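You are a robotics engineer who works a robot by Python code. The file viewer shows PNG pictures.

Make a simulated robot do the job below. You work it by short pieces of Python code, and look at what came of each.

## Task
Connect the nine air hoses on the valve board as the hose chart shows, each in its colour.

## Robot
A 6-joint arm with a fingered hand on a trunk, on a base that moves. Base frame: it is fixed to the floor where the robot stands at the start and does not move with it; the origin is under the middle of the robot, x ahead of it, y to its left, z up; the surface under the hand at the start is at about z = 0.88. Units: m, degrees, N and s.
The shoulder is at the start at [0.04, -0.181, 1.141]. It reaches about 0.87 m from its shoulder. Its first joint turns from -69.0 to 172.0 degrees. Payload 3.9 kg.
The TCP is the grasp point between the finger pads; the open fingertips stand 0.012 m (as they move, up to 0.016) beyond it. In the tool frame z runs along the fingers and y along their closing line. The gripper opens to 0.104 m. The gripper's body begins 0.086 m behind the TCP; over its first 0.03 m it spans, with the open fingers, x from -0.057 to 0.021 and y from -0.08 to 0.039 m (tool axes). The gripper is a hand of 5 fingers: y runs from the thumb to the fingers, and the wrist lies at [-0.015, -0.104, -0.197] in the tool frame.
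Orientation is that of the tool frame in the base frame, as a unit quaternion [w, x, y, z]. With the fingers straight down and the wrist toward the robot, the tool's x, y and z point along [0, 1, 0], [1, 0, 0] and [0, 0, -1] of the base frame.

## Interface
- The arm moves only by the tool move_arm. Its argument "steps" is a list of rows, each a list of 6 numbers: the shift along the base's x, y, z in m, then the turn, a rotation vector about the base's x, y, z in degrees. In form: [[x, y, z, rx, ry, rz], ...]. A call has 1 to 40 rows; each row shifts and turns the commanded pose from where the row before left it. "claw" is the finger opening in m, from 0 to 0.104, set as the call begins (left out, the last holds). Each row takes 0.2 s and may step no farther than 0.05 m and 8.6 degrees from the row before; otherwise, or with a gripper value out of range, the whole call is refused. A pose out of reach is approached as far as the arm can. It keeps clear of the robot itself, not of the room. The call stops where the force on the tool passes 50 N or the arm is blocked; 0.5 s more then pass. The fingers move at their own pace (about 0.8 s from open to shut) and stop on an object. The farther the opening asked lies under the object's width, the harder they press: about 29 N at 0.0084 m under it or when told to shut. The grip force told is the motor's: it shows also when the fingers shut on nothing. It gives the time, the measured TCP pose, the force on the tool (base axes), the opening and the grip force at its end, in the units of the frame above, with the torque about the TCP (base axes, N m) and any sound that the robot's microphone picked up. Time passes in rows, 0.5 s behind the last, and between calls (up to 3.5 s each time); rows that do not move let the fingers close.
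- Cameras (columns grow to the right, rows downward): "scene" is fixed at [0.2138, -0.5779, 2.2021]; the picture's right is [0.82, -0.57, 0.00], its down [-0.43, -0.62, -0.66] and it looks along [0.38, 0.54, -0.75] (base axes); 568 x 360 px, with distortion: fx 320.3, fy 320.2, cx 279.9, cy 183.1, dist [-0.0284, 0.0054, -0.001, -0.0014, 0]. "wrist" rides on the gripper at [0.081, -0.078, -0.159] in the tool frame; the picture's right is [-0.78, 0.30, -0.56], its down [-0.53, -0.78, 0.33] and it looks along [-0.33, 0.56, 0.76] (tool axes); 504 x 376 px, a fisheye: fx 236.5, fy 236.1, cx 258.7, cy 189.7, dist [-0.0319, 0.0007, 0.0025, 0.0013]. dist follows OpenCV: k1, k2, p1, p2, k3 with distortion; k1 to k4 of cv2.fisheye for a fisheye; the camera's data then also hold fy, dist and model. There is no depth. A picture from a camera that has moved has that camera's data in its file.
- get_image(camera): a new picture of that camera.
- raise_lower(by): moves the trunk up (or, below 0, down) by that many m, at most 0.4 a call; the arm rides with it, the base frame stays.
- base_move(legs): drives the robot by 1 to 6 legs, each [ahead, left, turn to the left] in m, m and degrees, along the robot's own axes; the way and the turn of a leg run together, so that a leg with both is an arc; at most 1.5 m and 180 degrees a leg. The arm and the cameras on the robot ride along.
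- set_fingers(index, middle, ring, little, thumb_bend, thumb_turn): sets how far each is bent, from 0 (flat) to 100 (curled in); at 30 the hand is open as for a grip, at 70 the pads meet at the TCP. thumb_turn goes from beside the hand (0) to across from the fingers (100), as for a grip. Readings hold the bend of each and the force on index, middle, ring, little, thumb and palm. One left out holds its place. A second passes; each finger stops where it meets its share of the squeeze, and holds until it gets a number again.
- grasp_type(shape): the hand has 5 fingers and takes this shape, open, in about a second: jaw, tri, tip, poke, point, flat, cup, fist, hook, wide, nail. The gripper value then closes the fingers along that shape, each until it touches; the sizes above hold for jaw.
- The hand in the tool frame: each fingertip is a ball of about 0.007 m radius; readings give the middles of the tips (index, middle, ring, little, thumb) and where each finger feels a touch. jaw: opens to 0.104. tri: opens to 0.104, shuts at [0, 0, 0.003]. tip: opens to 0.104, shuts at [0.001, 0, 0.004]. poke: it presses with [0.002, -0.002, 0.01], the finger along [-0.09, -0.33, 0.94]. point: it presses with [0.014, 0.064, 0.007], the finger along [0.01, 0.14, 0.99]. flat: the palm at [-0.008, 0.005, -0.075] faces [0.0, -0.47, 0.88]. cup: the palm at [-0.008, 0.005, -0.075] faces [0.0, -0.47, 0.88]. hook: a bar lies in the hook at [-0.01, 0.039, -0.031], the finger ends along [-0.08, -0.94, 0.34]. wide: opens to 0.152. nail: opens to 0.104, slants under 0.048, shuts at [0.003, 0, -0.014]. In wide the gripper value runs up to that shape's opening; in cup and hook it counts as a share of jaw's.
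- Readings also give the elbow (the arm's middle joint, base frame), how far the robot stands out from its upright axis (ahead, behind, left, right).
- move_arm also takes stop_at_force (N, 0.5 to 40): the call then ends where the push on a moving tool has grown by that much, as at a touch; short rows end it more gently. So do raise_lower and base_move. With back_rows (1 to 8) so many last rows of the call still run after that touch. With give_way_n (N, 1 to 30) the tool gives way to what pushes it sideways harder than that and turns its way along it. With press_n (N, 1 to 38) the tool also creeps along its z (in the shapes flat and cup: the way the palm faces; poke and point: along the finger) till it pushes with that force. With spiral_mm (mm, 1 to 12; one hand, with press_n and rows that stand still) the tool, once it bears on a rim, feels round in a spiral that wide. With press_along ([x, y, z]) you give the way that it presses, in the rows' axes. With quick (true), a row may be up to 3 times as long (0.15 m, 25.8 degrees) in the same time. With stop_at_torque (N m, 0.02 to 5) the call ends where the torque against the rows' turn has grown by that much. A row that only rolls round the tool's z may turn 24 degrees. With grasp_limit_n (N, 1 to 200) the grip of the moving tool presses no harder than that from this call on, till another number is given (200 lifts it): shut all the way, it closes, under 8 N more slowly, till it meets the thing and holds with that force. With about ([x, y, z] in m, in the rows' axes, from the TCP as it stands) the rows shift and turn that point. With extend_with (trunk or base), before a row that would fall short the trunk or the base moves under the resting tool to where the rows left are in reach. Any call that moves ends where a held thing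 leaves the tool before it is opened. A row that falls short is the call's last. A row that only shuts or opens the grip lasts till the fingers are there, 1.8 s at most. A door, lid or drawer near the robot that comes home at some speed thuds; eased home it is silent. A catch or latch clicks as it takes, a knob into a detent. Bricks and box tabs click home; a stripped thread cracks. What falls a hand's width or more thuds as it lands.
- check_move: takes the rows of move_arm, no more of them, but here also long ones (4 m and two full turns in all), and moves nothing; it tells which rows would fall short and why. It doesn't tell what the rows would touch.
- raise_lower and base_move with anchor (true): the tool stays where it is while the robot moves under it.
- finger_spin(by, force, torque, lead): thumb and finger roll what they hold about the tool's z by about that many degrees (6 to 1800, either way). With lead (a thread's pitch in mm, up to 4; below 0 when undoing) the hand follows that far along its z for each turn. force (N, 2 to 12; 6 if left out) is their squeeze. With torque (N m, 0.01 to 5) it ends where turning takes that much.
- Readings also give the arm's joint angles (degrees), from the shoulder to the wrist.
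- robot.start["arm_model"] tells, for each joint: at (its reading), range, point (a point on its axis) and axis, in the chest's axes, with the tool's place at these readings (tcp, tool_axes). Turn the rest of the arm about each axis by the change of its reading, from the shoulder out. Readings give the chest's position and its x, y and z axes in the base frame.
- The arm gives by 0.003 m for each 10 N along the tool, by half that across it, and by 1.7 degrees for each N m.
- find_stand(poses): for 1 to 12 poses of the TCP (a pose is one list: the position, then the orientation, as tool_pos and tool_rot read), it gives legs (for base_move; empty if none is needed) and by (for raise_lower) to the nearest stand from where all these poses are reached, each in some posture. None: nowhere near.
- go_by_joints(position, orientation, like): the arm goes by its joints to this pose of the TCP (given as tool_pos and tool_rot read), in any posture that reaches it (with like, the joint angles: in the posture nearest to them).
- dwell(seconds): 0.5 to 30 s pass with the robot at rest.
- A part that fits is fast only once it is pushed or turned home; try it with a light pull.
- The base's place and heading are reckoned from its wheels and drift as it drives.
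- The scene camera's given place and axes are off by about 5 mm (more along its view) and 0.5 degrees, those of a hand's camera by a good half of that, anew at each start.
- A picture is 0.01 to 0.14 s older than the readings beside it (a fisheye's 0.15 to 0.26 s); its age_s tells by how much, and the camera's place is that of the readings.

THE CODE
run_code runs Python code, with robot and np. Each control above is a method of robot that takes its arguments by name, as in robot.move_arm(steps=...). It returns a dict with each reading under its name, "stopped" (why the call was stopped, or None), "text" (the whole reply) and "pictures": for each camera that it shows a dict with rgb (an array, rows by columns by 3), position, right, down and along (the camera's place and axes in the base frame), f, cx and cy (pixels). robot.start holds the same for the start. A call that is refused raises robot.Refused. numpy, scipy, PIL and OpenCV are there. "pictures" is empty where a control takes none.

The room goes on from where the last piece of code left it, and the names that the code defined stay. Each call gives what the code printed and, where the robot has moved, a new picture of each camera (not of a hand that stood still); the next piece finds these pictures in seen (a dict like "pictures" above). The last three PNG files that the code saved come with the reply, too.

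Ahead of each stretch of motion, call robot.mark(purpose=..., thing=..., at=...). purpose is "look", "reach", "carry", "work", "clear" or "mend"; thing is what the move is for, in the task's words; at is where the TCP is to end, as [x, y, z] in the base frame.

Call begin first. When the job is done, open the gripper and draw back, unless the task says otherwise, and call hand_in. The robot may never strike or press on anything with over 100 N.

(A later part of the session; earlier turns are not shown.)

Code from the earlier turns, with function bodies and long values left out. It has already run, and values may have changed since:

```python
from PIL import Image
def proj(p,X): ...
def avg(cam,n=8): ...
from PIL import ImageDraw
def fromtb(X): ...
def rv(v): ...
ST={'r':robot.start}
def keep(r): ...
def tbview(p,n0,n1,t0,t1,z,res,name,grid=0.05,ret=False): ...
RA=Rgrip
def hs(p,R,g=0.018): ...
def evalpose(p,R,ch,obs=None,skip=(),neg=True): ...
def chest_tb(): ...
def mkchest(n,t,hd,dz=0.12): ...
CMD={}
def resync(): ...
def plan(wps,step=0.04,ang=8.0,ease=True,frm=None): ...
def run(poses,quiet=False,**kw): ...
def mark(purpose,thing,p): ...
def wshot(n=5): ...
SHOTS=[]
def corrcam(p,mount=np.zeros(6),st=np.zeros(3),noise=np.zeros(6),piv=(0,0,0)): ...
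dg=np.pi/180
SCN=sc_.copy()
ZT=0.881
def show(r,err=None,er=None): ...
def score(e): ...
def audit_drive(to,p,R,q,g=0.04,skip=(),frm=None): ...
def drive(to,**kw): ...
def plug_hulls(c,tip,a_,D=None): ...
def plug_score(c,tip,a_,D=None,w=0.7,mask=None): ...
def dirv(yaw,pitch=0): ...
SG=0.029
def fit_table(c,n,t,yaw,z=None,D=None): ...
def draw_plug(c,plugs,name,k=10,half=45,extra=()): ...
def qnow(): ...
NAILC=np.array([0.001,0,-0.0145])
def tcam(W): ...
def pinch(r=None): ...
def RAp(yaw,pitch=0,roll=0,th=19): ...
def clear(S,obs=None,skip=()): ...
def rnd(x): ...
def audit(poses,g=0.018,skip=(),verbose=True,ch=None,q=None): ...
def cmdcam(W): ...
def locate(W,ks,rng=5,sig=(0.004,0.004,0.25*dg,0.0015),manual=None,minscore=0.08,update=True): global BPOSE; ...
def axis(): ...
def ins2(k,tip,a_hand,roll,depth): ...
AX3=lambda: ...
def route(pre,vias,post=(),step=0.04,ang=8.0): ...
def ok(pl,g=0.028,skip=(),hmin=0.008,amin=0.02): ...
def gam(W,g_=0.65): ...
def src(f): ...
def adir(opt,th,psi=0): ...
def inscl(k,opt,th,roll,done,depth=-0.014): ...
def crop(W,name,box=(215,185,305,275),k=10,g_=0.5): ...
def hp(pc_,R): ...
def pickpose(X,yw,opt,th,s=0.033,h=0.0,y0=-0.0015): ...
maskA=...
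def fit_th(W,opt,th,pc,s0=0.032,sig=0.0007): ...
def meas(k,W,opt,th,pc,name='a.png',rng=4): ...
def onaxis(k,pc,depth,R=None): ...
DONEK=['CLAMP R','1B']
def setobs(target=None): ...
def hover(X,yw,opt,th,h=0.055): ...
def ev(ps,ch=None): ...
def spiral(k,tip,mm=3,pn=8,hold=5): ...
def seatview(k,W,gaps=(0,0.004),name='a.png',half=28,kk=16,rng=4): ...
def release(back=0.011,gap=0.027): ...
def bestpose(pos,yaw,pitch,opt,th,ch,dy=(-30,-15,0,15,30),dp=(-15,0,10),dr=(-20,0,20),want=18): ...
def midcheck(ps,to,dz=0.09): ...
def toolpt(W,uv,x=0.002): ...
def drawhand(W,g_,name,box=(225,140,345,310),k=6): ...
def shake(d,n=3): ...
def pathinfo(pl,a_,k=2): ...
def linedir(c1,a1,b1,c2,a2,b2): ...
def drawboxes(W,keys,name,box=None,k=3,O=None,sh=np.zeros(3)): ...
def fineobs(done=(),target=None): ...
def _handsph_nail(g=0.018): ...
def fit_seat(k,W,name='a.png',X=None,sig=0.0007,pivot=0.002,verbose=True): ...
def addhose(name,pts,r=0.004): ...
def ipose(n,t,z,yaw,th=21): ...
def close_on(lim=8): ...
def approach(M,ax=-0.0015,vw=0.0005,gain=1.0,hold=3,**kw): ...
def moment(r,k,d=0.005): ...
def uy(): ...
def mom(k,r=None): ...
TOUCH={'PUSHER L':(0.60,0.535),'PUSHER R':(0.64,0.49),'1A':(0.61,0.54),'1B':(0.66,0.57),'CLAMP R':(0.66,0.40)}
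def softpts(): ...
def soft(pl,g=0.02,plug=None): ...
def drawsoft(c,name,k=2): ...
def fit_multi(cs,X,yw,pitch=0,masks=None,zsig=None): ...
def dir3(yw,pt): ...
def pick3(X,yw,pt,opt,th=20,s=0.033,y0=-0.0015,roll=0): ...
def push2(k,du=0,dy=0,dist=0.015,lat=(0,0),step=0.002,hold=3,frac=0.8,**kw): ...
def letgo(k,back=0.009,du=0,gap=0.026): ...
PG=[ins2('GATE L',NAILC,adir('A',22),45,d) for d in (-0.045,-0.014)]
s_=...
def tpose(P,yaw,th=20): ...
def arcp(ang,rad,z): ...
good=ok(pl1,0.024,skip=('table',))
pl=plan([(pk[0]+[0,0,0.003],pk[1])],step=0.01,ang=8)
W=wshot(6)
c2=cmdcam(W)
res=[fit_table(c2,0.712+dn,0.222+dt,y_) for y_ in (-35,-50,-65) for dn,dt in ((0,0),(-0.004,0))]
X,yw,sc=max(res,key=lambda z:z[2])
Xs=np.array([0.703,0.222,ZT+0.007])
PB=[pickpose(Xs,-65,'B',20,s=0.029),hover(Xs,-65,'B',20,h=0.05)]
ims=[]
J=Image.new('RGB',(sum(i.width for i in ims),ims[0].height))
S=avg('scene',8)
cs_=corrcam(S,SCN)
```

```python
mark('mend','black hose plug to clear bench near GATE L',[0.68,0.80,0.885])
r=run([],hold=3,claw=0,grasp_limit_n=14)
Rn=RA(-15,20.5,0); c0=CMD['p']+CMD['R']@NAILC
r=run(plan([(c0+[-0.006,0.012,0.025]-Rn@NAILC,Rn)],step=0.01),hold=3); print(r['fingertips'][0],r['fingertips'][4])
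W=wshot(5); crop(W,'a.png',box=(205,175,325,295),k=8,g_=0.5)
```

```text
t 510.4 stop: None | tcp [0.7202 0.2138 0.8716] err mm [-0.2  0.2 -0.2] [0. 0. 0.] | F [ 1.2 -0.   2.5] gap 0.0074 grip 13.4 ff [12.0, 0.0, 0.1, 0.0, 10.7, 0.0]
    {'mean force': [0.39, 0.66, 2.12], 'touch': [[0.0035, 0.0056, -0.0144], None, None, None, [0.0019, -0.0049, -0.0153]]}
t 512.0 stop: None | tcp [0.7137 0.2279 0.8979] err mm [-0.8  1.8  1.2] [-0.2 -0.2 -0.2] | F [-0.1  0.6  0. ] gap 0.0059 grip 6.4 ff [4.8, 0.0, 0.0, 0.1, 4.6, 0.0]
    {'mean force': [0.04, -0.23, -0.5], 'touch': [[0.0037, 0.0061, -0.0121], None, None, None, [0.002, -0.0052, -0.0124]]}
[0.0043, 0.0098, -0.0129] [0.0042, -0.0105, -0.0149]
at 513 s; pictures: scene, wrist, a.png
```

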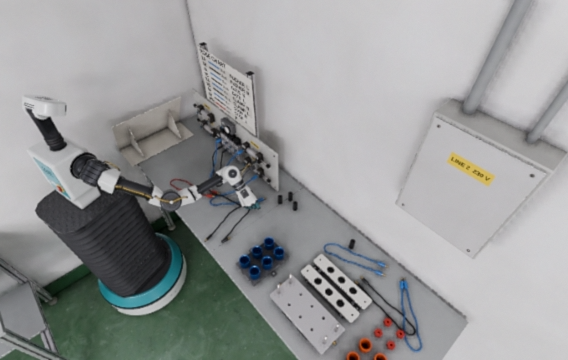

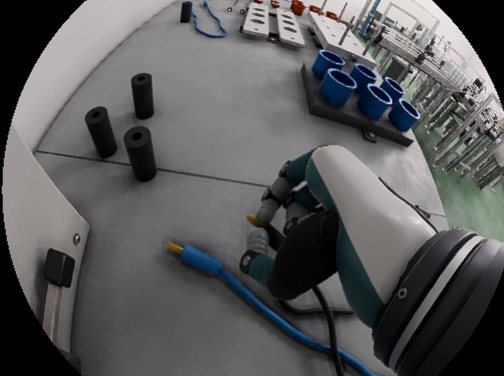

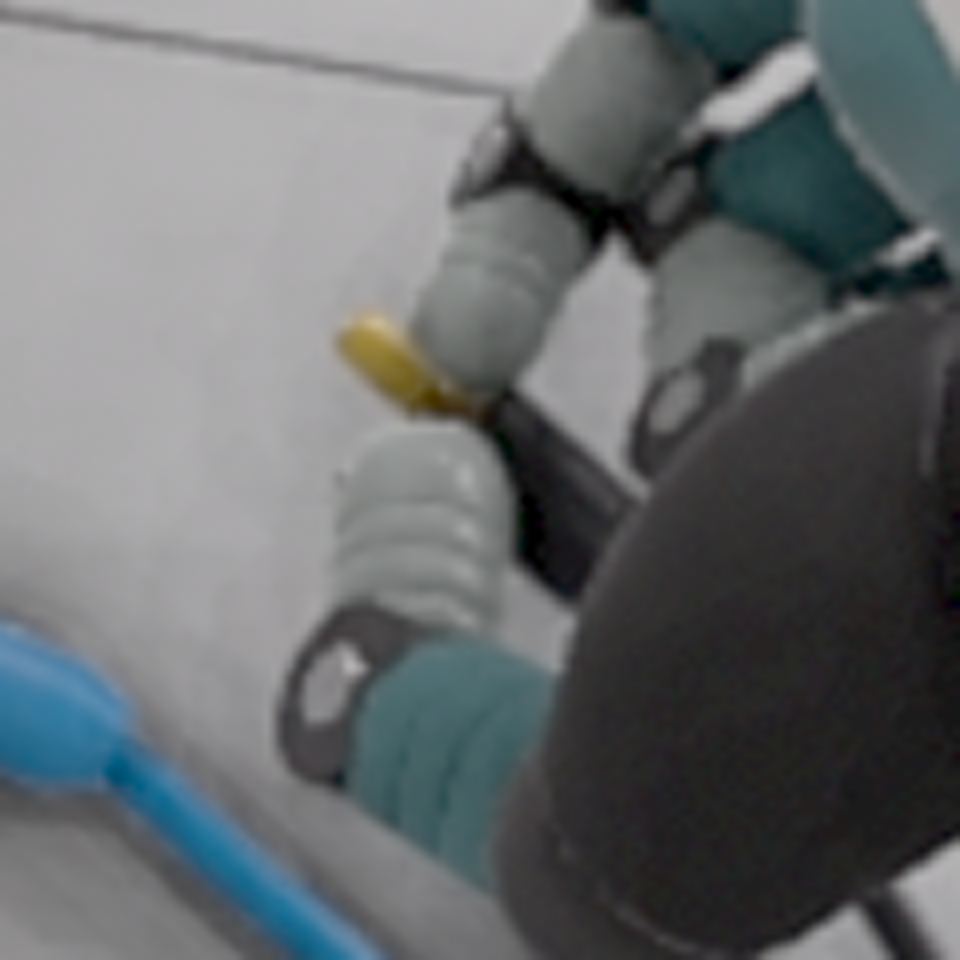

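```python
ch=chest_tb()
for pos in ([0.66,0.33,0.97],[0.64,0.46,1.0],[0.65,0.60,1.0],[0.67,0.76,0.95],[0.67,0.79,0.888],[0.64,0.79,0.888]):
    b=bestpose(pos,0,0,'A',20,ch,dy=(-15,0,15,30,45),dp=(0,10,20) if pos[2]>0.9 else (0,),dr=(-15,0,20,35) if pos[2]>0.9 else (0,)); print(pos,b[:3])
for hd,dz in ((16.7,0.07),(16.7,0.18),(26.5,0.07),(26.5,0.13),(26.5,0.18)):
    ch2=mkchest(0.085,0.795,hd,dz); print(hd,dz,[score(evalpose(*pickpose([0.68,0.80,ZT+0.007],y_,'A',20),ch2)) for y_ in (-20,0,20,45,70)],[score(evalpose(*P,ch2)) for P in PG])
```

```text
[0.66, 0.33, 0.97] (14.0, 14, (0, 0, 0))
[0.64, 0.46, 1.0] (12.0, 22, (15, 0, 20))
[0.65, 0.6, 1.0] (6.75, 19, (45, 0, -15))
[0.67, 0.76, 0.95] (-2.0, 1, (0, 0, 20))
[0.67, 0.79, 0.888] (-4.0, -1, (-15, 0, 0))
[0.64, 0.79, 0.888] (-10.0, -7, (-15, 0, 0))
16.7 0.07 [1, -5, -8, -7, -1] [4, 7]
16.7 0.18 [-99, -1, -4, -3, 1] [6, -99]
26.5 0.07 [-1, 3, 0, 3, 11] [4, 10]
26.5 0.13 [7, 3, 1, 3, 9] [13, 17]
26.5 0.18 [8, 4, 2, 3, 8] [16, 17]
at 513 s; pictures: none, as the robot has not moved
```

```python
for n_,t_ in ((0.64,0.70),(0.66,0.72),(0.61,0.68),(0.68,0.74)):
    print(n_,t_,[score(evalpose(*pickpose([n_,t_,ZT+0.007],y_,'A',20),ch)) for y_ in (-20,0,20,45,70,100)])
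ev([pickpose([0.64,0.70,ZT+0.007],y_,'A',20) for y_ in (0,45)])
ch2=mkchest(0.085,0.795,26.5,0.18); ev([pickpose([0.64,0.70,ZT+0.007],y_,'A',20) for y_ in (0,45)],ch2)
```

```text
0.64 0.7 [0, -2, -3, 1, 11, 27]
0.66 0.72 [1, -2, -3, 0, 10, 21]
0.61 0.68 [-1, -4, -4, 0, 11, 23]
0.68 0.74 [3, -1, -3, 0, 8, 21]
-2 ([26, -16, 88, -57, -101, 102], (0.04, 'table', 3)) (-0.0, 'table', 0)
1 ([16, -9, 109, -32, -86, 60], (0.045, 'table', 3)) (-0.0, 'table', 0)
6 ([16, -3, 76, -44, -95, 121], (0.102, 'table', 7)) (-0.0, 'table', 0)
6 ([2, 4, 96, -26, -72, 81], (0.101, 'table', 4)) (-0.0, 'table', 0)
at 513 s; pictures: none, as the robot has not moved
```

```python
vs=[hp([0.66,0.33,0.97],RAp(0,0,0,20)),hp([0.635,0.46,1.0],RAp(18,0,18,20)),hp([0.63,0.60,0.985],RAp(58,0,0,20)),hp([0.635,0.68,0.925],RAp(85,0,0,20))]
fin=hp([0.64,0.725,ZT+0.0085],RAp(88,0,0,20)); ev(vs+[fin])
pl=route([],vs,[fin],step=0.042); good=ok(pl,0.01,skip=('table',)); s_=soft(pl,0.01); pathinfo(pl,adir('A',20),2)
if good and s_>0.005:
    r=run(pl,hold=1)
    W=wshot(3); crop(W,'a.png',box=(205,175,325,295),k=6,g_=0.5)
    r=run([],hold=2,claw=0.028)
    r=run(plan([(CMD['p']+[0,-0.012,0.025],CMD['R'])],step=0.015),hold=3)
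    W=wshot(5); c2=cmdcam(W); tbview(gam(c2,0.6),0.56,0.72,0.62,0.80,ZT+0.007,0.0002,'b.png',grid=0.02)
```

```text
14 ([9, 59, 101, 18, -100, 115], (0.136, 'table', 2)) (0.082, 'table', 0)
-99 None (0.106, 'table', 1)
12 ([16, 27, 128, 9, -102, 63], (0.048, 'table', 2)) (0.097, 'table', 0)
23 ([15, 17, 121, 17, -90, 38], (0.038, 'table', 3)) (0.037, 'table', 0)
16 ([16, 6, 114, 9, -86, 29], (0.027, 'table', 3)) (0.001, 'table', 0)
Traceback (most recent call last):
  File "code273", line 3, in <module>
    pl=route([],vs,[fin],step=0.042); good=ok(pl,0.01,skip=('table',)); s_=soft(pl,0.01); pathinfo(pl,adir('A',20),2)
  File "code90", line 8, in route
    c=iks(p,R,ch); assert c,'no ik'
                          ^
AssertionError: no ik
at 513 s; pictures: none, as the robot has not moved
```

```python
vs=[hp([0.66,0.33,0.97],RAp(0,0,0,20)),hp([0.645,0.46,1.0],RAp(14,0,20,20)),hp([0.64,0.60,0.985],RAp(55,0,0,20)),hp([0.645,0.68,0.925],RAp(80,0,0,20))]
fin=hp([0.652,0.725,ZT+0.0085],RAp(84,0,0,20)); ev(vs+[fin])
pl=route([],vs,[fin],step=0.042); good=ok(pl,0.01,skip=('table',)); s_=soft(pl,0.01); pathinfo(pl,adir('A',20),2); a2=audit(pl,0.01)
if good and s_>0.005 and a2['a']>0.018:
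    r=run(pl,hold=1)
    W=wshot(3); crop(W,'a.png',box=(205,175,325,295),k=6,g_=0.5)
    r=run([],hold=2,claw=0.028)
    r=run(plan([(CMD['p']+[0,-0.012,0.025],CMD['R'])],step=0.015),hold=3)
    W=wshot(5); c2=cmdcam(W); tbview(gam(c2,0.6),0.57,0.73,0.62,0.80,ZT+0.007,0.0002,'b.png',grid=0.02)
```

```text
14 ([9, 59, 101, 18, -100, 115], (0.136, 'table', 2)) (0.082, 'table', 0)
14 ([10, 67, 117, 48, -100, 123], (0.17, 'table', 2)) (0.105, 'table', 1)
11 ([18, 24, 125, 4, -103, 62], (0.038, 'table', 2)) (0.097, 'table', 0)
24 ([16, 14, 119, 11, -90, 40], (0.034, 'table', 3)) (0.037, 'table', 0)
15 ([17, 4, 112, 5, -85, 31], (0.024, 'table', 3)) (0.001, 'table', 0)
rows 19 ikerr 0.000 jump 15 margin (12, 12, [18, 27, 125, 6, -103, 69]) arm (0.067, 'hose PUSHER R', 7, 0) hand (0.044, 'hose PUSHER R', 20, 0) end [17, 4, 112, 5, -85, 31]
soft {'1A': (0.024, 16, 10)}
[0.693 0.231 0.924] yaw -14 pitch 0 | [0.657 0.294 0.952] yaw -5 pitch -1 | [0.663 0.365 0.984] yaw 4 pitch 1 | [0.651 0.44  0.995] yaw 12 pitch 0 | [0.651 0.493 1.008] yaw 23 pitch 4 | [0.656 0.534 1.008] yaw 36 pitch 6 | [0.645 0.583 0.994] yaw 50 pitch 2 | [0.639 0.631 0.964] yaw 65 pitch -1 | [0.645 0.681 0.924] yaw 80 pitch 0 | [0.652 0.725 0.89 ] yaw 84 pitch -0 | [0.652 0.725 0.89 ] yaw 84 pitch -0 | 
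rows 19 ikerr 0.000 jump 15 margin (12, 12, [18, 27, 125, 6, -103, 69]) arm (0.024, 'table', 3, 18) hand (0.001, 'table', 0, 18) end [17, 4, 112, 5, -85, 31]
t 517.3 stop: None | tcp [0.6513 0.7288 0.8758] err mm [-2.4  2.1  0.3] [ 0.1  0.1 -0.1] | F [-0.8 -0.5  2.5] gap 0.0013 grip 13.0 ff [8.9, 0.0, 0.0, 0.0, 8.5, 0.0]
    {'touch': [[0.0027, 0.0024, -0.0109], None, None, None, [0.0047, -0.0028, -0.01]]}
t 519.5 stop: None | tcp [0.6515 0.7289 0.8753] err mm [-1.5  1.5 -0.3] [ 0.   0.1 -0.2] | F [-0.2 -0.7  2.5] gap 0.0278 grip 0.1 ff [0.2, 1.7, 0.0, 0.1, 0.0, 0.1]
    {'mean force': [-0.05, -0.14, 0.66], 'touch': [None, [-0.0127, 0.0148, -0.0233], None, None, None]}
t 520.8 stop: None | tcp [0.6511 0.7156 0.8994] err mm [-1.5 -0.2 -1.1] [ 0.   0.1 -0.1] | F [-0.4 -0.8  0.5] gap 0.0277 grip 0.0 ff [0.1, 0.0, 0.0, 0.1, 0.0, 0.0]
    {'mean force': [0.18, 0.09, -0.1]}
at 521 s; pictures: scene, wrist, a.png, b.png
```

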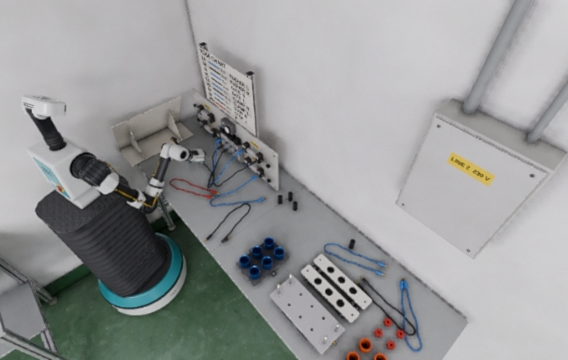

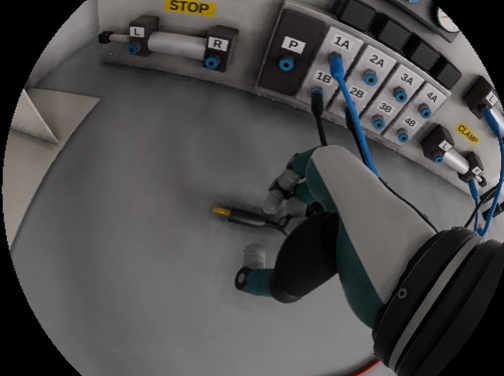

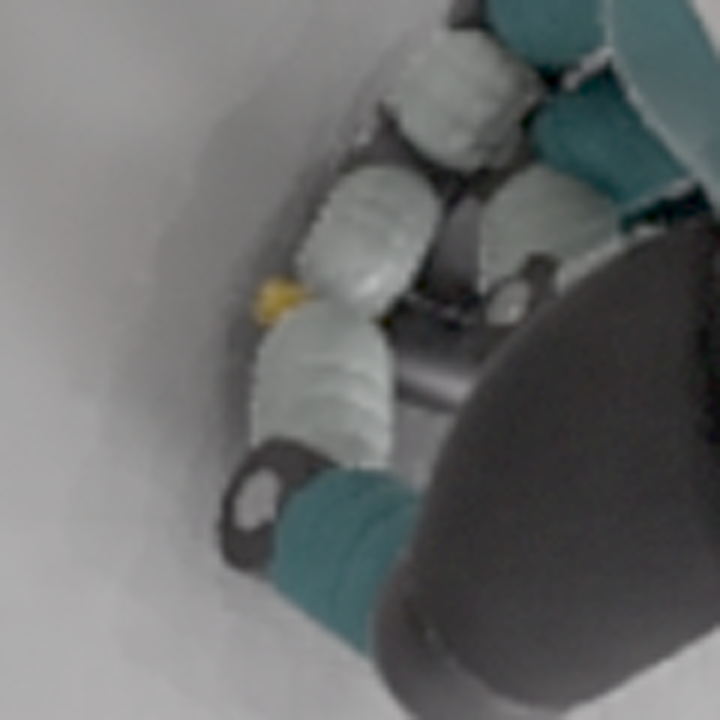

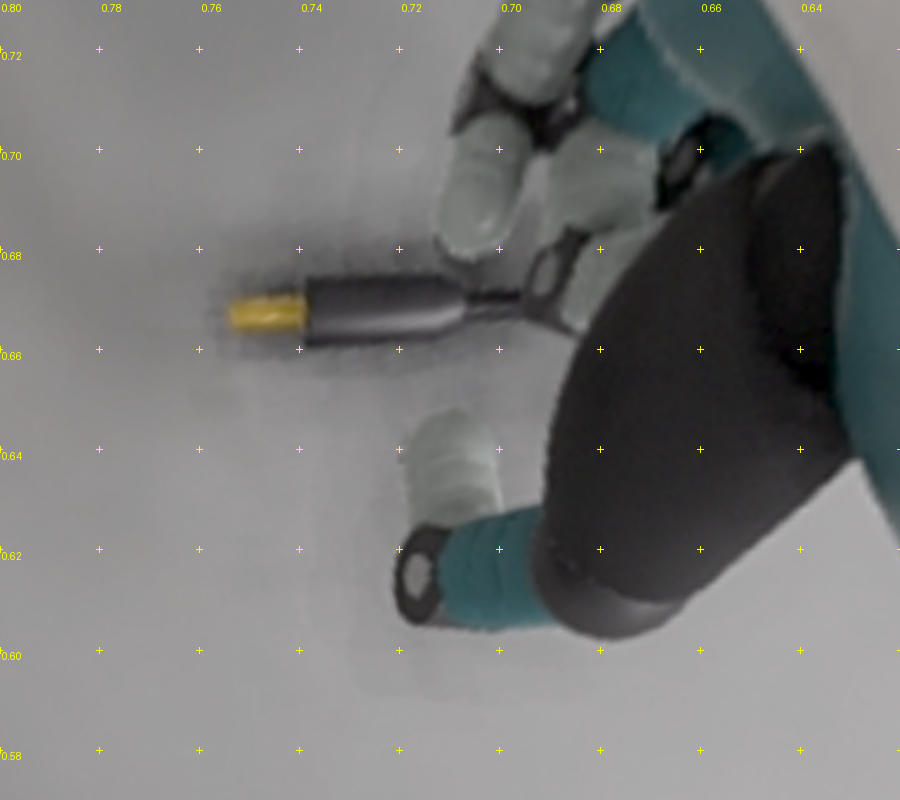

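```python
def find_plug(c,X,yw,wide=False):
    res=[fit_table(c,X[0],X[1],yw)]
    if res[0][2]<3800 or wide:
        for dy in (-25,0,25):
            for dn,dt in ((0.005,0),(-0.005,0),(0,0.005),(0,-0.005)): res.append(fit_table(c,X[0]+dn,X[1]+dt,yw+dy))
    b=max(res,key=lambda z:z[2]); print('plug',b[0].round(4),'yaw %.1f score %.0f'%(b[1],b[2])); return b
def take(X,yw,opt,s=None,th=20.5,open_=0.024,dyaw=0,minscore=3000):
    s=s or (0.032 if opt=='A' else 0.029)
    pk=pickpose(X,yw+dyaw,opt,th,s=s); h0=(CMD['p']-pk[0])[2]
    pl=plan(([(pk[0]+[0,0,0.02],pk[1])] if h0>0.012 else [])+[(pk[0]+[0,0,0.004],pk[1])],step=0.016,ang=7)
    if not ok(pl,open_,skip=('table',),hmin=0.003): return None
    r=run(pl,hold=3,**({} if abs(ST['r']['finger_gap']-open_)<0.003 else dict(claw=open_)))
    W_=wshot(4); c_=cmdcam(W_); X2,yw2,sc=find_plug(c_,X,yw); ST['plug']=(X2,yw2)
    tbview(gam(c_,0.6),X[0]-0.06,X[0]+0.06,X[1]-0.06,X[1]+0.06,ZT+0.007,0.0002,'b.png',grid=0.02)
    if np.linalg.norm(X2-X)>0.003 or abs(yw2-yw)>9 or sc<minscore or r['mean force'][2]>1.5: print('CHECK'); return None
    return close_on()
W=wshot(5); c2=cmdcam(W); X,yw,sc=find_plug(c2,[0.668,0.725],92)
mark('reach','black hose plug for GATE L',pickpose(X,yw,'A',20.5)[0])
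r=take(X,yw,'A')
if r is not None:
    mark('carry','black hose plug to GATE L',PG[0][0])
    r=run(plan([(CMD['p']+[0,0,0.022],CMD['R'])],step=0.011),hold=2,claw=0,grasp_limit_n=16)
```

```text
plug [0.6677 0.7252 0.888 ] yaw 92.0 score 5135
rows 4 ikerr 0.000 jump 4 margin (20, 0, [20, 8, 113, 10, -88, 32]) arm (0.153, 'hose 1A', 6, 3) hand (0.04, 'hose 1B', 2, 1) end [20, 10, 109, 16, -84, 27]
t 522.3 stop: None | tcp [0.6698 0.7266 0.8782] err mm [0.6 0.2 0.1] [ 0.1 -0.1  0.2] | F [0.1 0.7 0.5] gap 0.0241 grip 0.1 ff [0.0, 0.0, 0.0, 0.0, 0.0, 0.0]
    {'mean force': [0.35, -0.05, -0.03]}
plug [0.6677 0.7262 0.888 ] yaw 94.7 score 5182
t 523.7 stop: None | tcp [0.67   0.7267 0.874 ] err mm None None | F [ 0.2 -0.9  2.3] gap 0.0244 grip 0.0 ff [0.4, 0.0, 0.0, 0.0, 1.7, 0.0]
    {'mean force': [0.17, -0.11, 0.64], 'touch': [[-0.0029, 0.0228, -0.008], None, None, None, [-0.0022, -0.0221, -0.0075]]}
pinch z 0.8879
t 525.0 stop: None | tcp [0.6702 0.7263 0.8737] err mm [ 0.2 -0.3 -0.3] [0. 0. 0.] | F [ 0.3 -0.2  2.6] gap 0.0091 grip 4.0 ff [6.8, 0.1, 0.0, 0.0, 5.2, 0.1]
    {'mean force': [-0.12, 0.09, 2.41], 'touch': [[0.0018, 0.0087, -0.0116], None, None, None, [0.0038, -0.0089, -0.0154]]}
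t 526.3 stop: None | tcp [0.6697 0.7263 0.8934] err mm [-0.4 -0.1 -2.3] [ 0.1  0.1 -0.1] | F [ 0.1  0.2 -0.2] gap 0.0075 grip 7.5 ff [6.5, 0.1, 0.0, 0.0, 6.4, 0.0]
    {'mean force': [-0.59, 0.28, 0.15], 'touch': [[0.0042, 0.0045, -0.0143], None, None, None, [0.0029, -0.008, -0.0151]]}
at 526 s; pictures: scene, wrist, b.png
```

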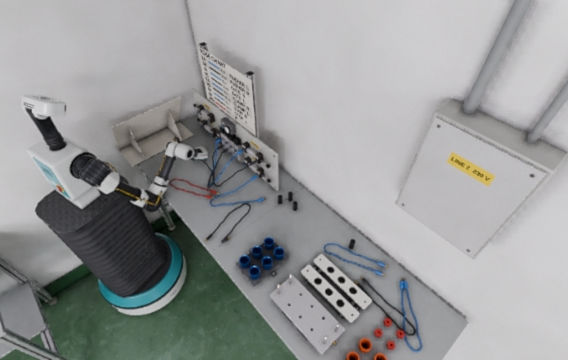

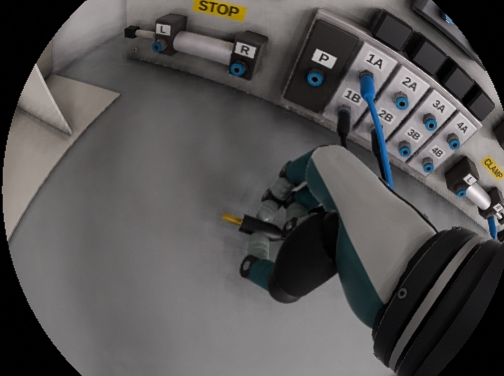

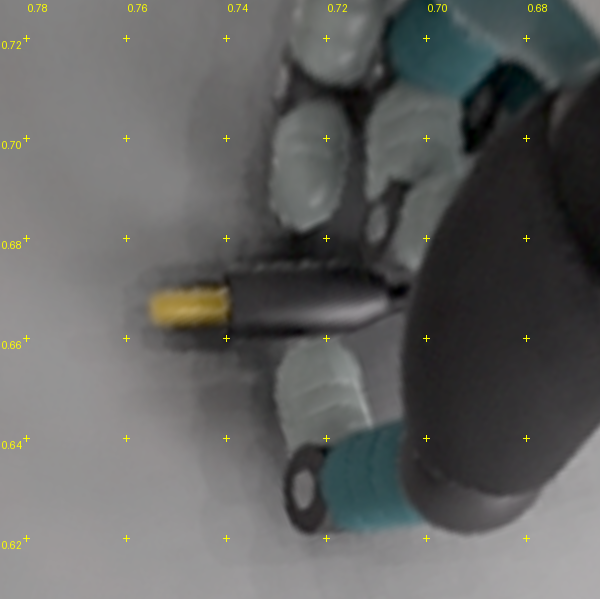

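```python
k='GATE L'; setobs(k); TOUCH['2B']=(0.66,0.56,ZT+0.015)
r=keep(robot.raise_lower(by=0.10)); resync(); show(r)
to=(0.0847,0.7946,29); audit_drive(to,CMD['p'],CMD['R'],qnow(),0.012)
r=drive(to); ch=chest_tb()
W=wshot(5); pc=pinch(); tip,a_=fit_th(W,'A',20,pc)
locate(W,['P','STOP R','STOP L','GATE R','GATE L','2A','3A','4A'],rng=9,sig=(0.008,0.008,0.5*dg,0.0015))
for roll in (35,45,55): ev([ins2(k,tip,a_,roll,d) for d in (-0.008,0.018)])
```

```text
t 528.1 stop: None | tcp [0.6695 0.7262 0.9929] err mm None None | F [-0.5  0.5 -1.4] gap 0.0075 grip 7.6 ff [6.5, 0.0, 0.1, 0.0, 6.4, 0.0]
    {'touch': [[0.0039, 0.0054, -0.0142], None, None, None, [0.0032, -0.0073, -0.0151]]}
drive [ 3.00e-03 -2.00e-03  1.23e+01] arm (0.08973859341090779, 'table', 2, np.float64(1.0)) hand (0.052671211323202016, 'hose 1A', 8, np.float64(0.0)) max n 0.085
t 529.8 stop: None | tcp [0.6748 0.8543 0.9946] err mm None None | F [ 0.3  0.2 -0.3] gap 0.0075 grip 7.4 ff [6.5, 0.1, 0.0, 0.0, 6.5, 0.0]
    {'touch': [[0.0034, 0.0047, -0.0138], None, None, None, [0.0027, -0.008, -0.0149]]}
base [ 0.0901  0.7959 29.2   ]
  th 20 psi 5.0 off [ 0.2 -0.4] s 30.8 score 6088 tip [31.8  0.6 -3.6]
board [8.118e-01 6.409e-01 4.970e-01 2.000e-04] shift mm [-0.7 -3.2  1.4] res px {'STOP L': 0.1, 'GATE R': 0.1, 'GATE L': 0.1}
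16 ([52, -6, 61, -17, -99, 126], (0.052, 'cardface', 7)) (0.047, 'cap GATE L', 0)
18 ([57, -4, 52, -16, -94, 126], (0.052, 'cardface', 7)) (0.021, 'cap GATE L', 0)
16 ([49, -3, 69, -7, -98, 128], (0.071, 'cardface', 7)) (0.047, 'cap GATE L', 0)
20 ([53, -1, 60, -5, -94, 128], (0.071, 'cardface', 7)) (0.021, 'cap GATE L', 0)
18 ([45, 1, 75, 5, -96, 131], (0.092, 'cardface', 7)) (0.047, 'cap GATE L', 0)
22 ([49, 2, 67, 6, -92, 130], (0.09, 'chart', 6)) (0.021, 'cap GATE L', 0)
at 532 s; pictures: scene, wrist
```

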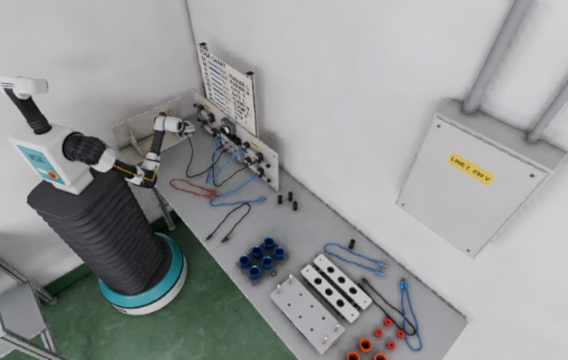

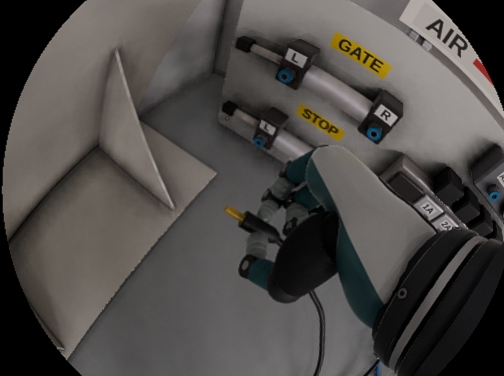

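```python
ah=adir('A',20,1); e=ins2(k,tip,ah,47,-0.008)
vs=[hp([0.715,0.895,1.035],RAp(45,0,25,20)),(e[0]+[-0.015,-0.002,0],rv([0,0,5])@e[1])]
pl=route([],vs,[e],step=0.03,ang=7.5); good=ok(pl,0.012); pathinfo(pl,a_,3)
if good:
    r=run(pl,hold=3,claw=0,grasp_limit_n=20); W=wshot(5); pc=pinch(); print(r['fingertips'][0],r['fingertips'][4])
    locate(W,['P','STOP R','STOP L','GATE R','GATE L'],rng=5); M=meas(k,W,'A',20,pc)
```

```text
rows 17 ikerr 0.000 jump 7 margin (12, 12, [45, -3, 76, -9, -103, 108]) arm (0.079, 'cardface', 7, 16) hand (0.048, 'cap GATE L', 0, 16) end [49, -2, 69, -3, -100, 132]
[0.678 0.853 1.008] yaw 96 pitch 1 | [0.692 0.864 1.01 ] yaw 77 pitch -1 | [0.7   0.882 1.022] yaw 57 pitch -3 | [0.719 0.897 1.037] yaw 37 pitch -2 | [0.742 0.909 1.048] yaw 18 pitch -0 | [0.761 0.92  1.05 ] yaw 1 pitch -3 | [0.771 0.921 1.05 ] yaw -2 pitch -3 | 
t 540.2 stop: None | tcp [0.7729 0.9292 1.0382] err mm [-0.2 -0.9 -0.7] [0.1 0.1 0.2] | F [-0.8 -1.3  0. ] gap 0.0078 grip 9.4 ff [7.8, 0.0, 0.0, 0.0, 7.4, 0.0]
    {'mean force': [0.12, -0.3, -0.56], 'touch': [[0.0038, 0.0047, -0.0141], None, None, None, [0.0034, -0.0076, -0.0151]]}
[0.0035, 0.0095, -0.0137] [0.0027, -0.013, -0.0149]
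board [8.113e-01 6.415e-01 3.692e-01 2.000e-04] shift mm [-0.5  0.6  0. ] res px {'P': 0.4, 'STOP R': 0.4, 'STOP L': 0.3, 'GATE R': 0.3, 'GATE L': 0.2}
  th 20 psi 5.4 off [ 0.6 -0.6] s 30.1 score 5574 tip [31.6  0.8 -3.8]
  collar 0.14 shift [0.  0.1 0. ] | tip-mouth ax -8.4 lat -1.1 view -0.0 l [-0.01  0.93  0.36] v [-0.    0.36 -0.93] plug dir [ 0.997 -0.043 -0.057]
at 540 s; pictures: scene, wrist, a.png
```

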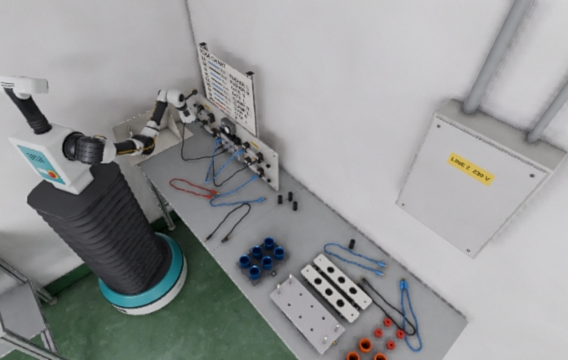

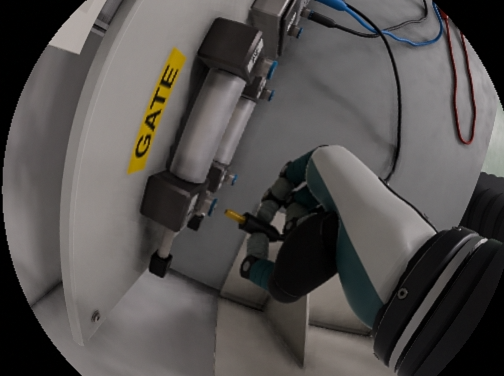

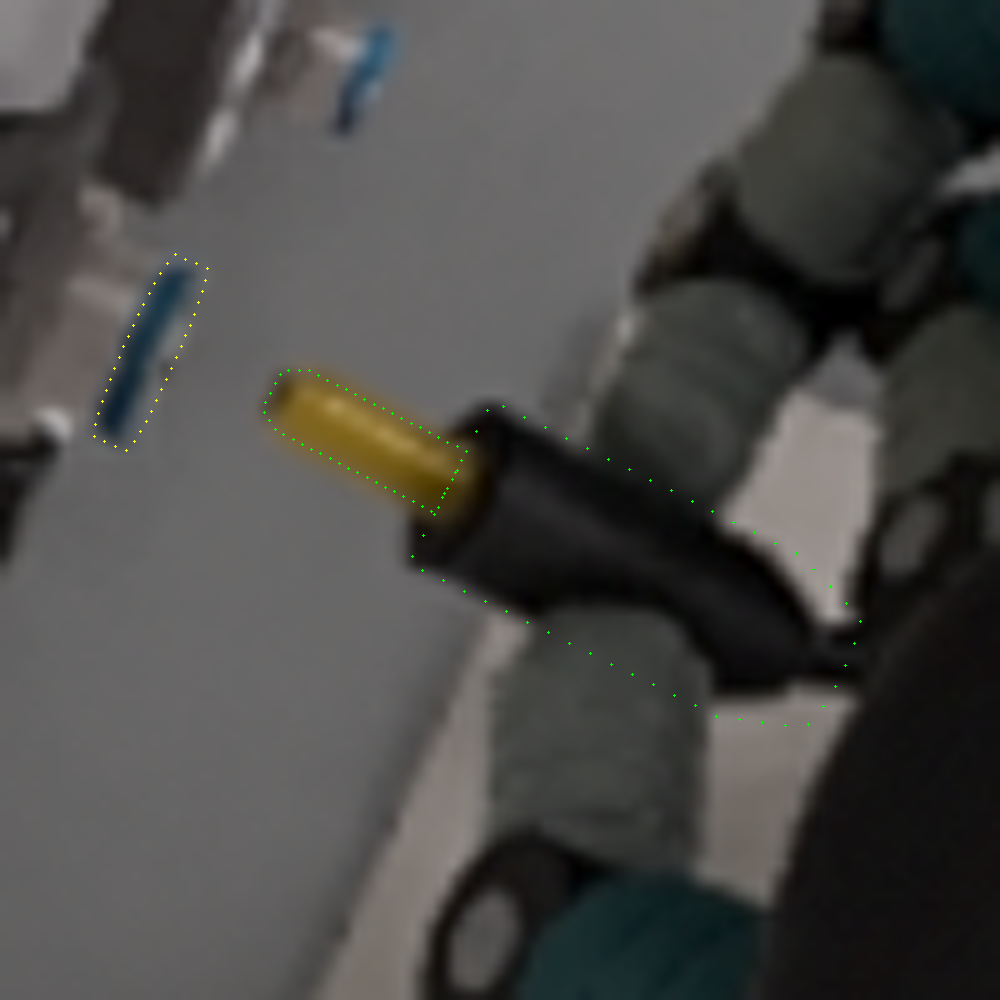

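```python
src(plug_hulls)
def circ(c,C,a,rad,n=40):
    u=np.cross(a,[0.3,1,0.2]);u/=np.linalg.norm(u);v=np.cross(a,u); t_=np.linspace(0,2*np.pi,n,endpoint=False)
    return proj(c,fromtb(C+rad*(np.cos(t_)[:,None]*u+np.sin(t_)[:,None]*v)))
def thview(W,opt,pc,ths=(20,10,0,-10),s0=0.031,name='a.png',half=34,kk=7):
    c=tcam(W); ims=[]; out={}
    for th in ths:
        tp,a=fit_th(W,opt,th,pc,s0); out[th]=(tp,a); I=draw_plug(gam(c,0.55),[(tp,a)],None,half=half,k=kk); d=ImageDraw.Draw(I)
        for u,v in circ(c,tp-a*0.015,a,0.0066,30):
            u=(u-I.org[0]+.5)*I.k-.5;v=(v-I.org[1]+.5)*I.k-.5; d.ellipse([u-1,v-1,u+1,v+1],fill='red')
        d.text((5,5),'th %d'%th,fill='yellow'); ims.append(I)
    w=ims[0].width; J=Image.new('RGB',(w*2,w*((len(ims)+1)//2)))
    for i,I in enumerate(ims): J.paste(I,((i%2)*w,(i//2)*w))
    J.save(name); return out
W=wshot(10); T=thview(W,'A',pc,kk=10)
crop(W,'b.png',box=(215,195,295,255),k=14,g_=0.45)
```

```text
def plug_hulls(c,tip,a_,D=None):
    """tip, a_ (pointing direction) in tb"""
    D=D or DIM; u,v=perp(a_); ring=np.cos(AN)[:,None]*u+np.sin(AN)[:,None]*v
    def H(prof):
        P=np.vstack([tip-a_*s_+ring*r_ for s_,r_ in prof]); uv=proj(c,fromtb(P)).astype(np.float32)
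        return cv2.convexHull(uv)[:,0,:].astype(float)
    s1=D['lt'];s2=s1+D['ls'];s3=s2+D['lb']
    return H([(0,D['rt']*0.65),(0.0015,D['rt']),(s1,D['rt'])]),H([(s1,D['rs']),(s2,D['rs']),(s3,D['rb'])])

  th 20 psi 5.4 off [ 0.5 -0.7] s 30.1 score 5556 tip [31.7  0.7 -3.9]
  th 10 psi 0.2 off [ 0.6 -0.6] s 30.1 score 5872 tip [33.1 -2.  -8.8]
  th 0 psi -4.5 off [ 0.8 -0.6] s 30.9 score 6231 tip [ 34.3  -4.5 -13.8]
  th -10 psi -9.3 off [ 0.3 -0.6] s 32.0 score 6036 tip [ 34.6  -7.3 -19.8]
at 540 s; pictures: a.png, b.png
```

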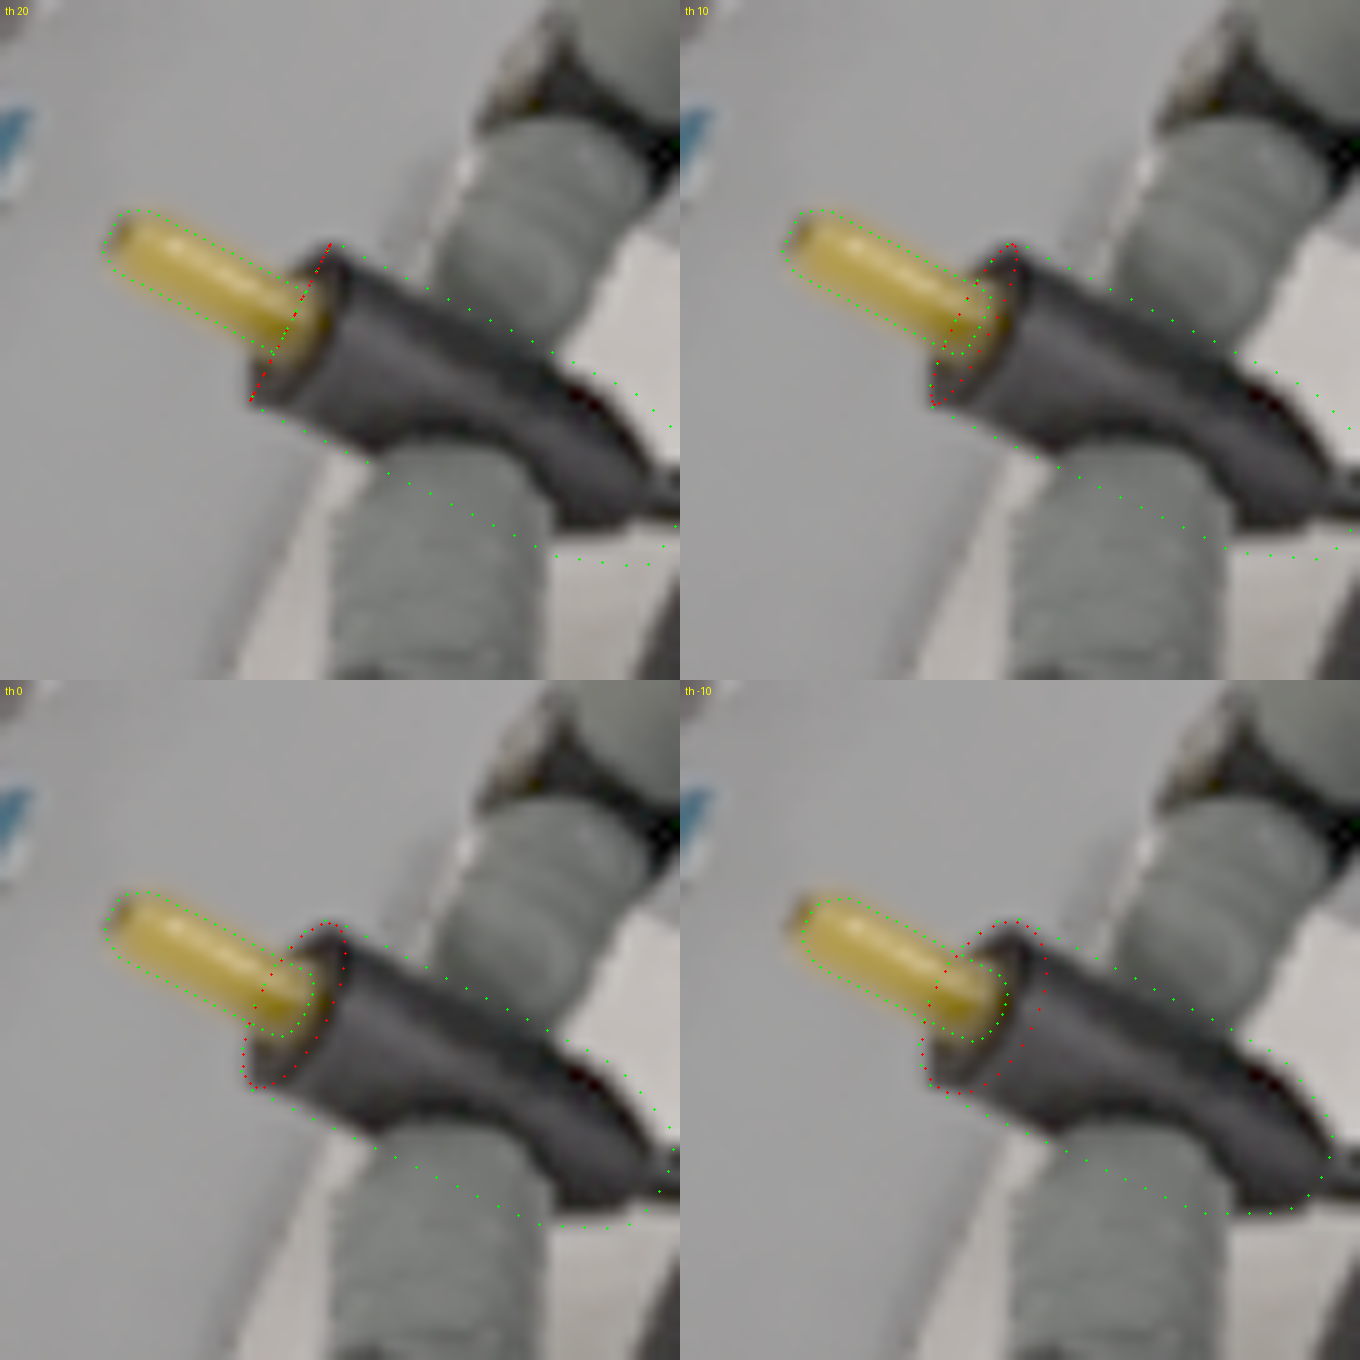

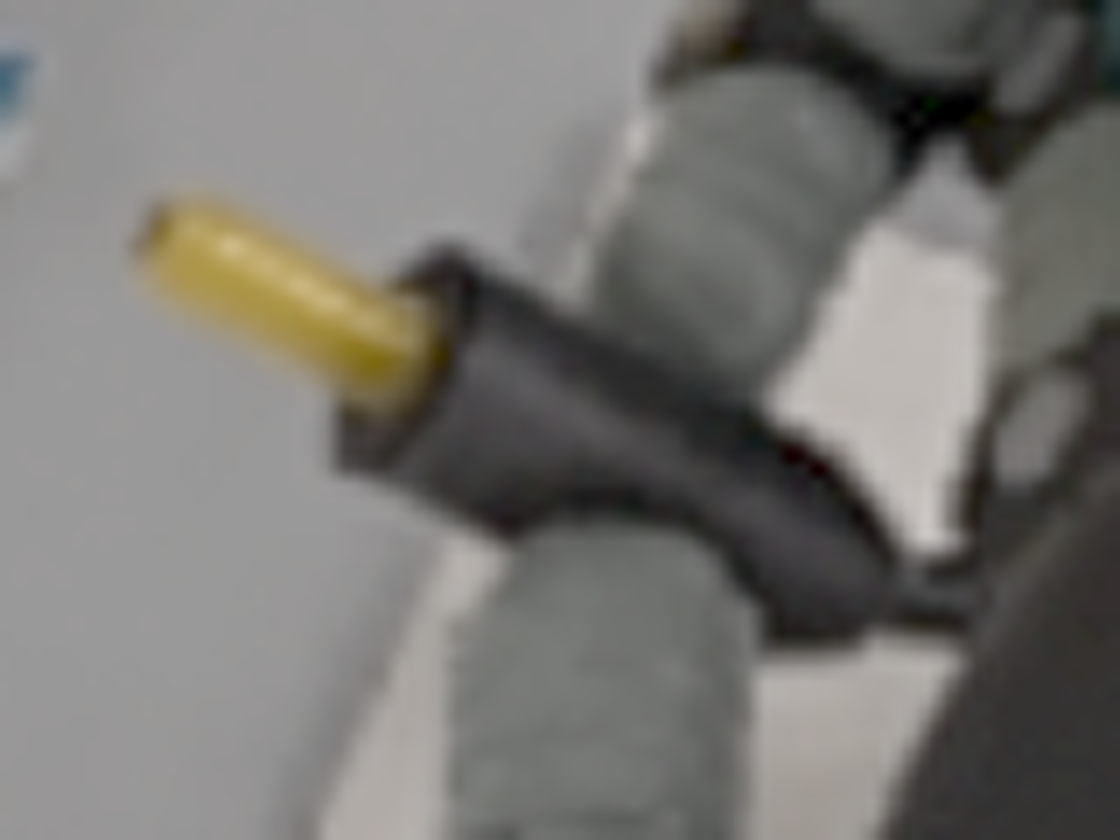

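```python
tip,a_=T[0]
for th in (0,5,10):
    row=[]
    for roll in (20,27,35,42,50):
        P_=[ins2(k,tip,adir('A',th,-4.5),roll,d) for d in (-0.002,0.008)]
        row.append((roll,min(score(evalpose(*P,ch)) for P in P_),rnd(clear(hs(*P_[1],0.012)))[:2]))
    print(th,row)
```

```text
0 [(20, -99, (0.03, 'cardface')), (27, -99, (0.014, 'chart')), (35, -99, (-0.009, 'chart')), (42, 0, (-0.03, 'chart')), (50, 11, (-0.03, 'chart'))]
5 [(20, -99, (0.025, 'cardface')), (27, -99, (0.013, 'chart')), (35, 4, (-0.01, 'chart')), (42, 11, (-0.016, 'chart')), (50, 11, (-0.016, 'chart'))]
10 [(20, -99, (0.021, 'cardface')), (27, 0, (0.016, 'chart')), (35, 13, (-0.001, 'chart')), (42, 12, (-0.002, 'chart')), (50, 12, (-0.003, 'chart'))]
at 540 s; pictures: none, as the robot has not moved
```

```python
def best_th(W,opt,pc,ths=(25,18,11,4,-3,-10),s0=0.031):
    c=tcam(W); res=[]
    for th in ths:
        tp,a=fit_th(W,opt,th,pc,s0); res.append((plug_score(c,tp,a,None,0.7,maskA),th))
    sc=np.array([x[0] for x in res]); w=np.exp((sc-sc.max())/120.); th=float((w*np.array(ths)).sum()/w.sum()); print('theta %.1f'%th); return th
e=ins2(k,tip,adir('A',10,-4.5),33,-0.004); ev([e])
mark('work','black hose plug into GATE L',ins2(k,tip,adir('A',20,-4.5),40,0.015)[0])
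pl=plan([e],step=0.008,ang=5)
if ok(pl,0.012,hmin=0.002):
    r=run(pl,hold=3); W=wshot(8); pc=pinch(); th=best_th(W,'A',pc,(10,4,-2,-8)); M=meas(k,W,'A',th,pc)
```

```text
12 ([64, -3, 42, -8, -103, 129], (0.064, 'cardface', 7)) (0.013, 'chart', 20)
rows 5 ikerr 0.000 jump 7 margin (12, 3, [62, -3, 46, -7, -103, 129]) arm (0.064, 'cardface', 7, 4) hand (0.013, 'chart', 20, 4) end [64, -3, 42, -8, -103, 129]
t 542.3 stop: None | tcp [0.7756 0.9296 1.0311] err mm [ 1.4  0.1 -0.1] [-0.3  0.2 -0.3] | F [-0.9 -0.1  0.1] gap 0.0078 grip 8.6 ff [7.8, 0.1, 0.1, 0.0, 7.4, 0.1]
    {'mean force': [-0.18, -0.12, -0.1], 'touch': [[0.004, 0.0044, -0.0143], None, None, None, [0.0044, -0.0078, -0.0157]]}
  th 10 psi 3.2 off [ 0.6 -0.6] s 29.9 score 5537 tip [33.5 -0.6 -9.3]
  th 4 psi -0.5 off [ 0.5 -0.4] s 30.5 score 5551 tip [ 34.6  -2.4 -12.4]
  th -2 psi -2.7 off [ 0.8 -0.6] s 31.1 score 5865 tip [ 35.2  -3.7 -15.3]
  th -8 psi -5.7 off [ 0.3 -0.8] s 30.9 score 6258 tip [ 34.6  -5.5 -19. ]
theta -7.7
  th -7.654695867097632 psi -5.6 off [ 0.4 -0.8] s 30.9 score 6280 tip [ 34.6  -5.4 -18.7]
  collar 0.12 shift [ 0.9 -0.3 -0.2] | tip-mouth ax -5.0 lat -0.9 view -4.9 l [-0.01  0.99  0.14] v [-0.    0.14 -0.99] plug dir [ 0.954 -0.145  0.263]
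at 542 s; pictures: scene, wrist, a.png
```

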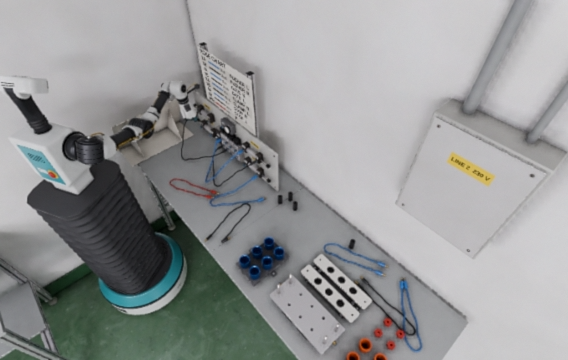

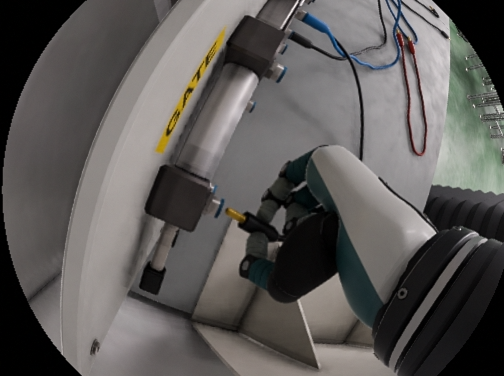

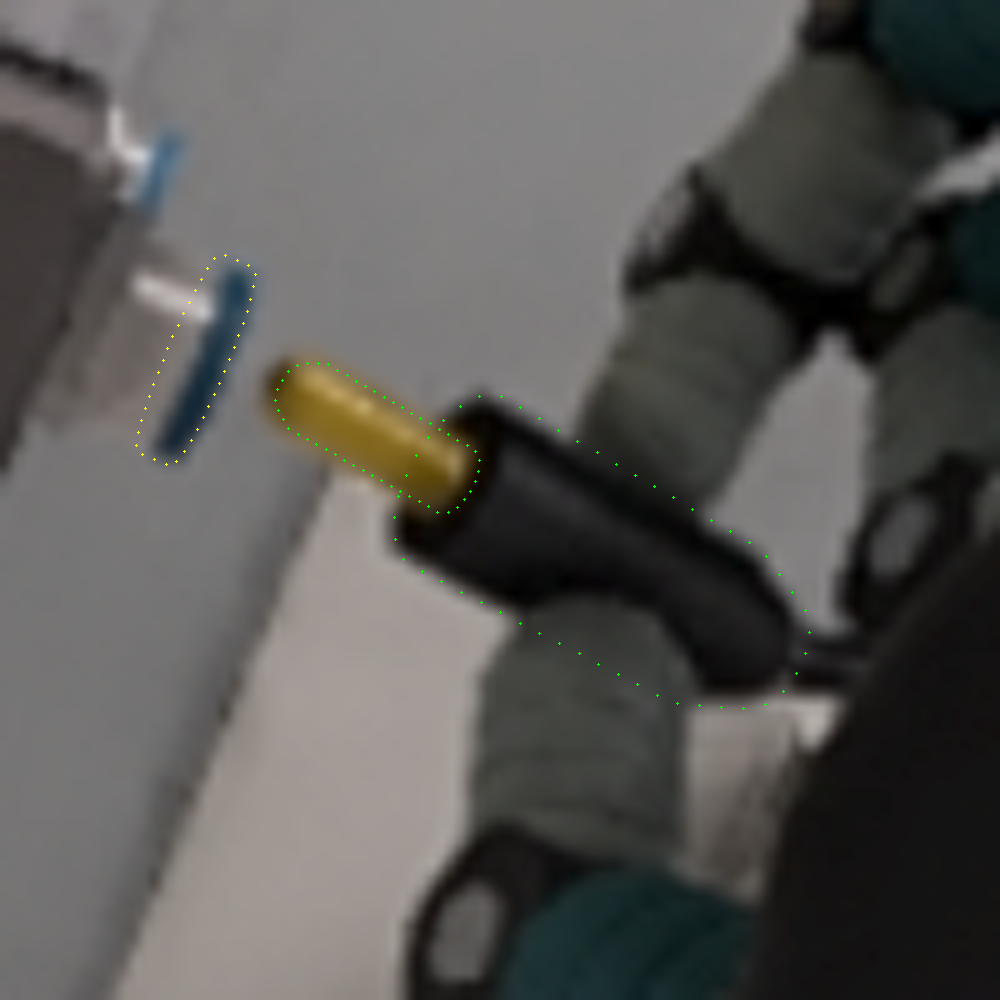

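```python
u,yv=uy(); e_=M['e']; d=axis()*(-0.001-e_@axis())+u*(0.004-e_@u)-yv*(e_@yv); print((d*1e3).round(1),u.round(2))
r=run([(CMD['p']+d*0.6-axis()*0.001,CMD['R']),(CMD['p']+d,CMD['R'])],claw=0,grasp_limit_n=24,quiet=True)
p0=CMD['p'].copy(); R0=CMD['R']
r=run([(p0,R0),(p0,R0)]+[(p0-u*0.0011*i,R0) for i in range(1,7)],hold=2,press_n=2.5,press_along=AX3())
W=wshot(8); pc=pinch(); th=best_th(W,'A',pc,(10,4,-2,-8,-14)); M=meas(k,W,'A',th,pc)
```

```text
[ 4.   3.8 -8. ] [-0.    0.55 -0.83]
t 545.9 stop: None | tcp [0.7809 0.9311 1.0269] err mm [ 2.4  1.1 -1.5] [-0.1  0.1 -0.2] | F [-1.5  0.3 -0.4] gap 0.0059 grip 10.7 ff [8.1, 0.1, 0.0, 0.0, 6.6, 0.1]
    {'mean force': [-0.86, -0.37, -1.09], 'touch': [[0.004, 0.0059, -0.0139], None, None, None, [0.0041, -0.0067, -0.0153]]}
  th 10 psi -7.0 off [ 0.8 -0.7] s 29.4 score 4646 tip [32.6 -4.6 -8.7]
  th 4 psi -9.6 off [ 0.4 -0.9] s 30.0 score 4766 tip [ 33.4  -6.3 -12.1]
  th -2 psi -11.6 off [ 0.4 -1.1] s 30.7 score 4515 tip [ 33.9  -7.6 -15.3]
  th -8 psi -14.6 off [ 0.4 -0.9] s 28.3 score 4411 tip [ 31.   -8.4 -18. ]
  th -14 psi -15.9 off [ 0.3 -1.1] s 30.0 score 4218 tip [ 31.8  -9.7 -21.2]
theta 4.4
  th 4.421824871137822 psi -9.5 off [ 0.4 -0.9] s 30.0 score 4771 tip [ 33.4  -6.2 -11.9]
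  collar 0.13 shift [ 0.8  0.5 -0.1] | tip-mouth ax 1.4 lat 2.9 view 5.5 l [-0.01  0.99  0.14] v [-0.    0.14 -0.99] plug dir [0.992 0.02  0.125]
at 549 s; pictures: scene, wrist, a.png
```

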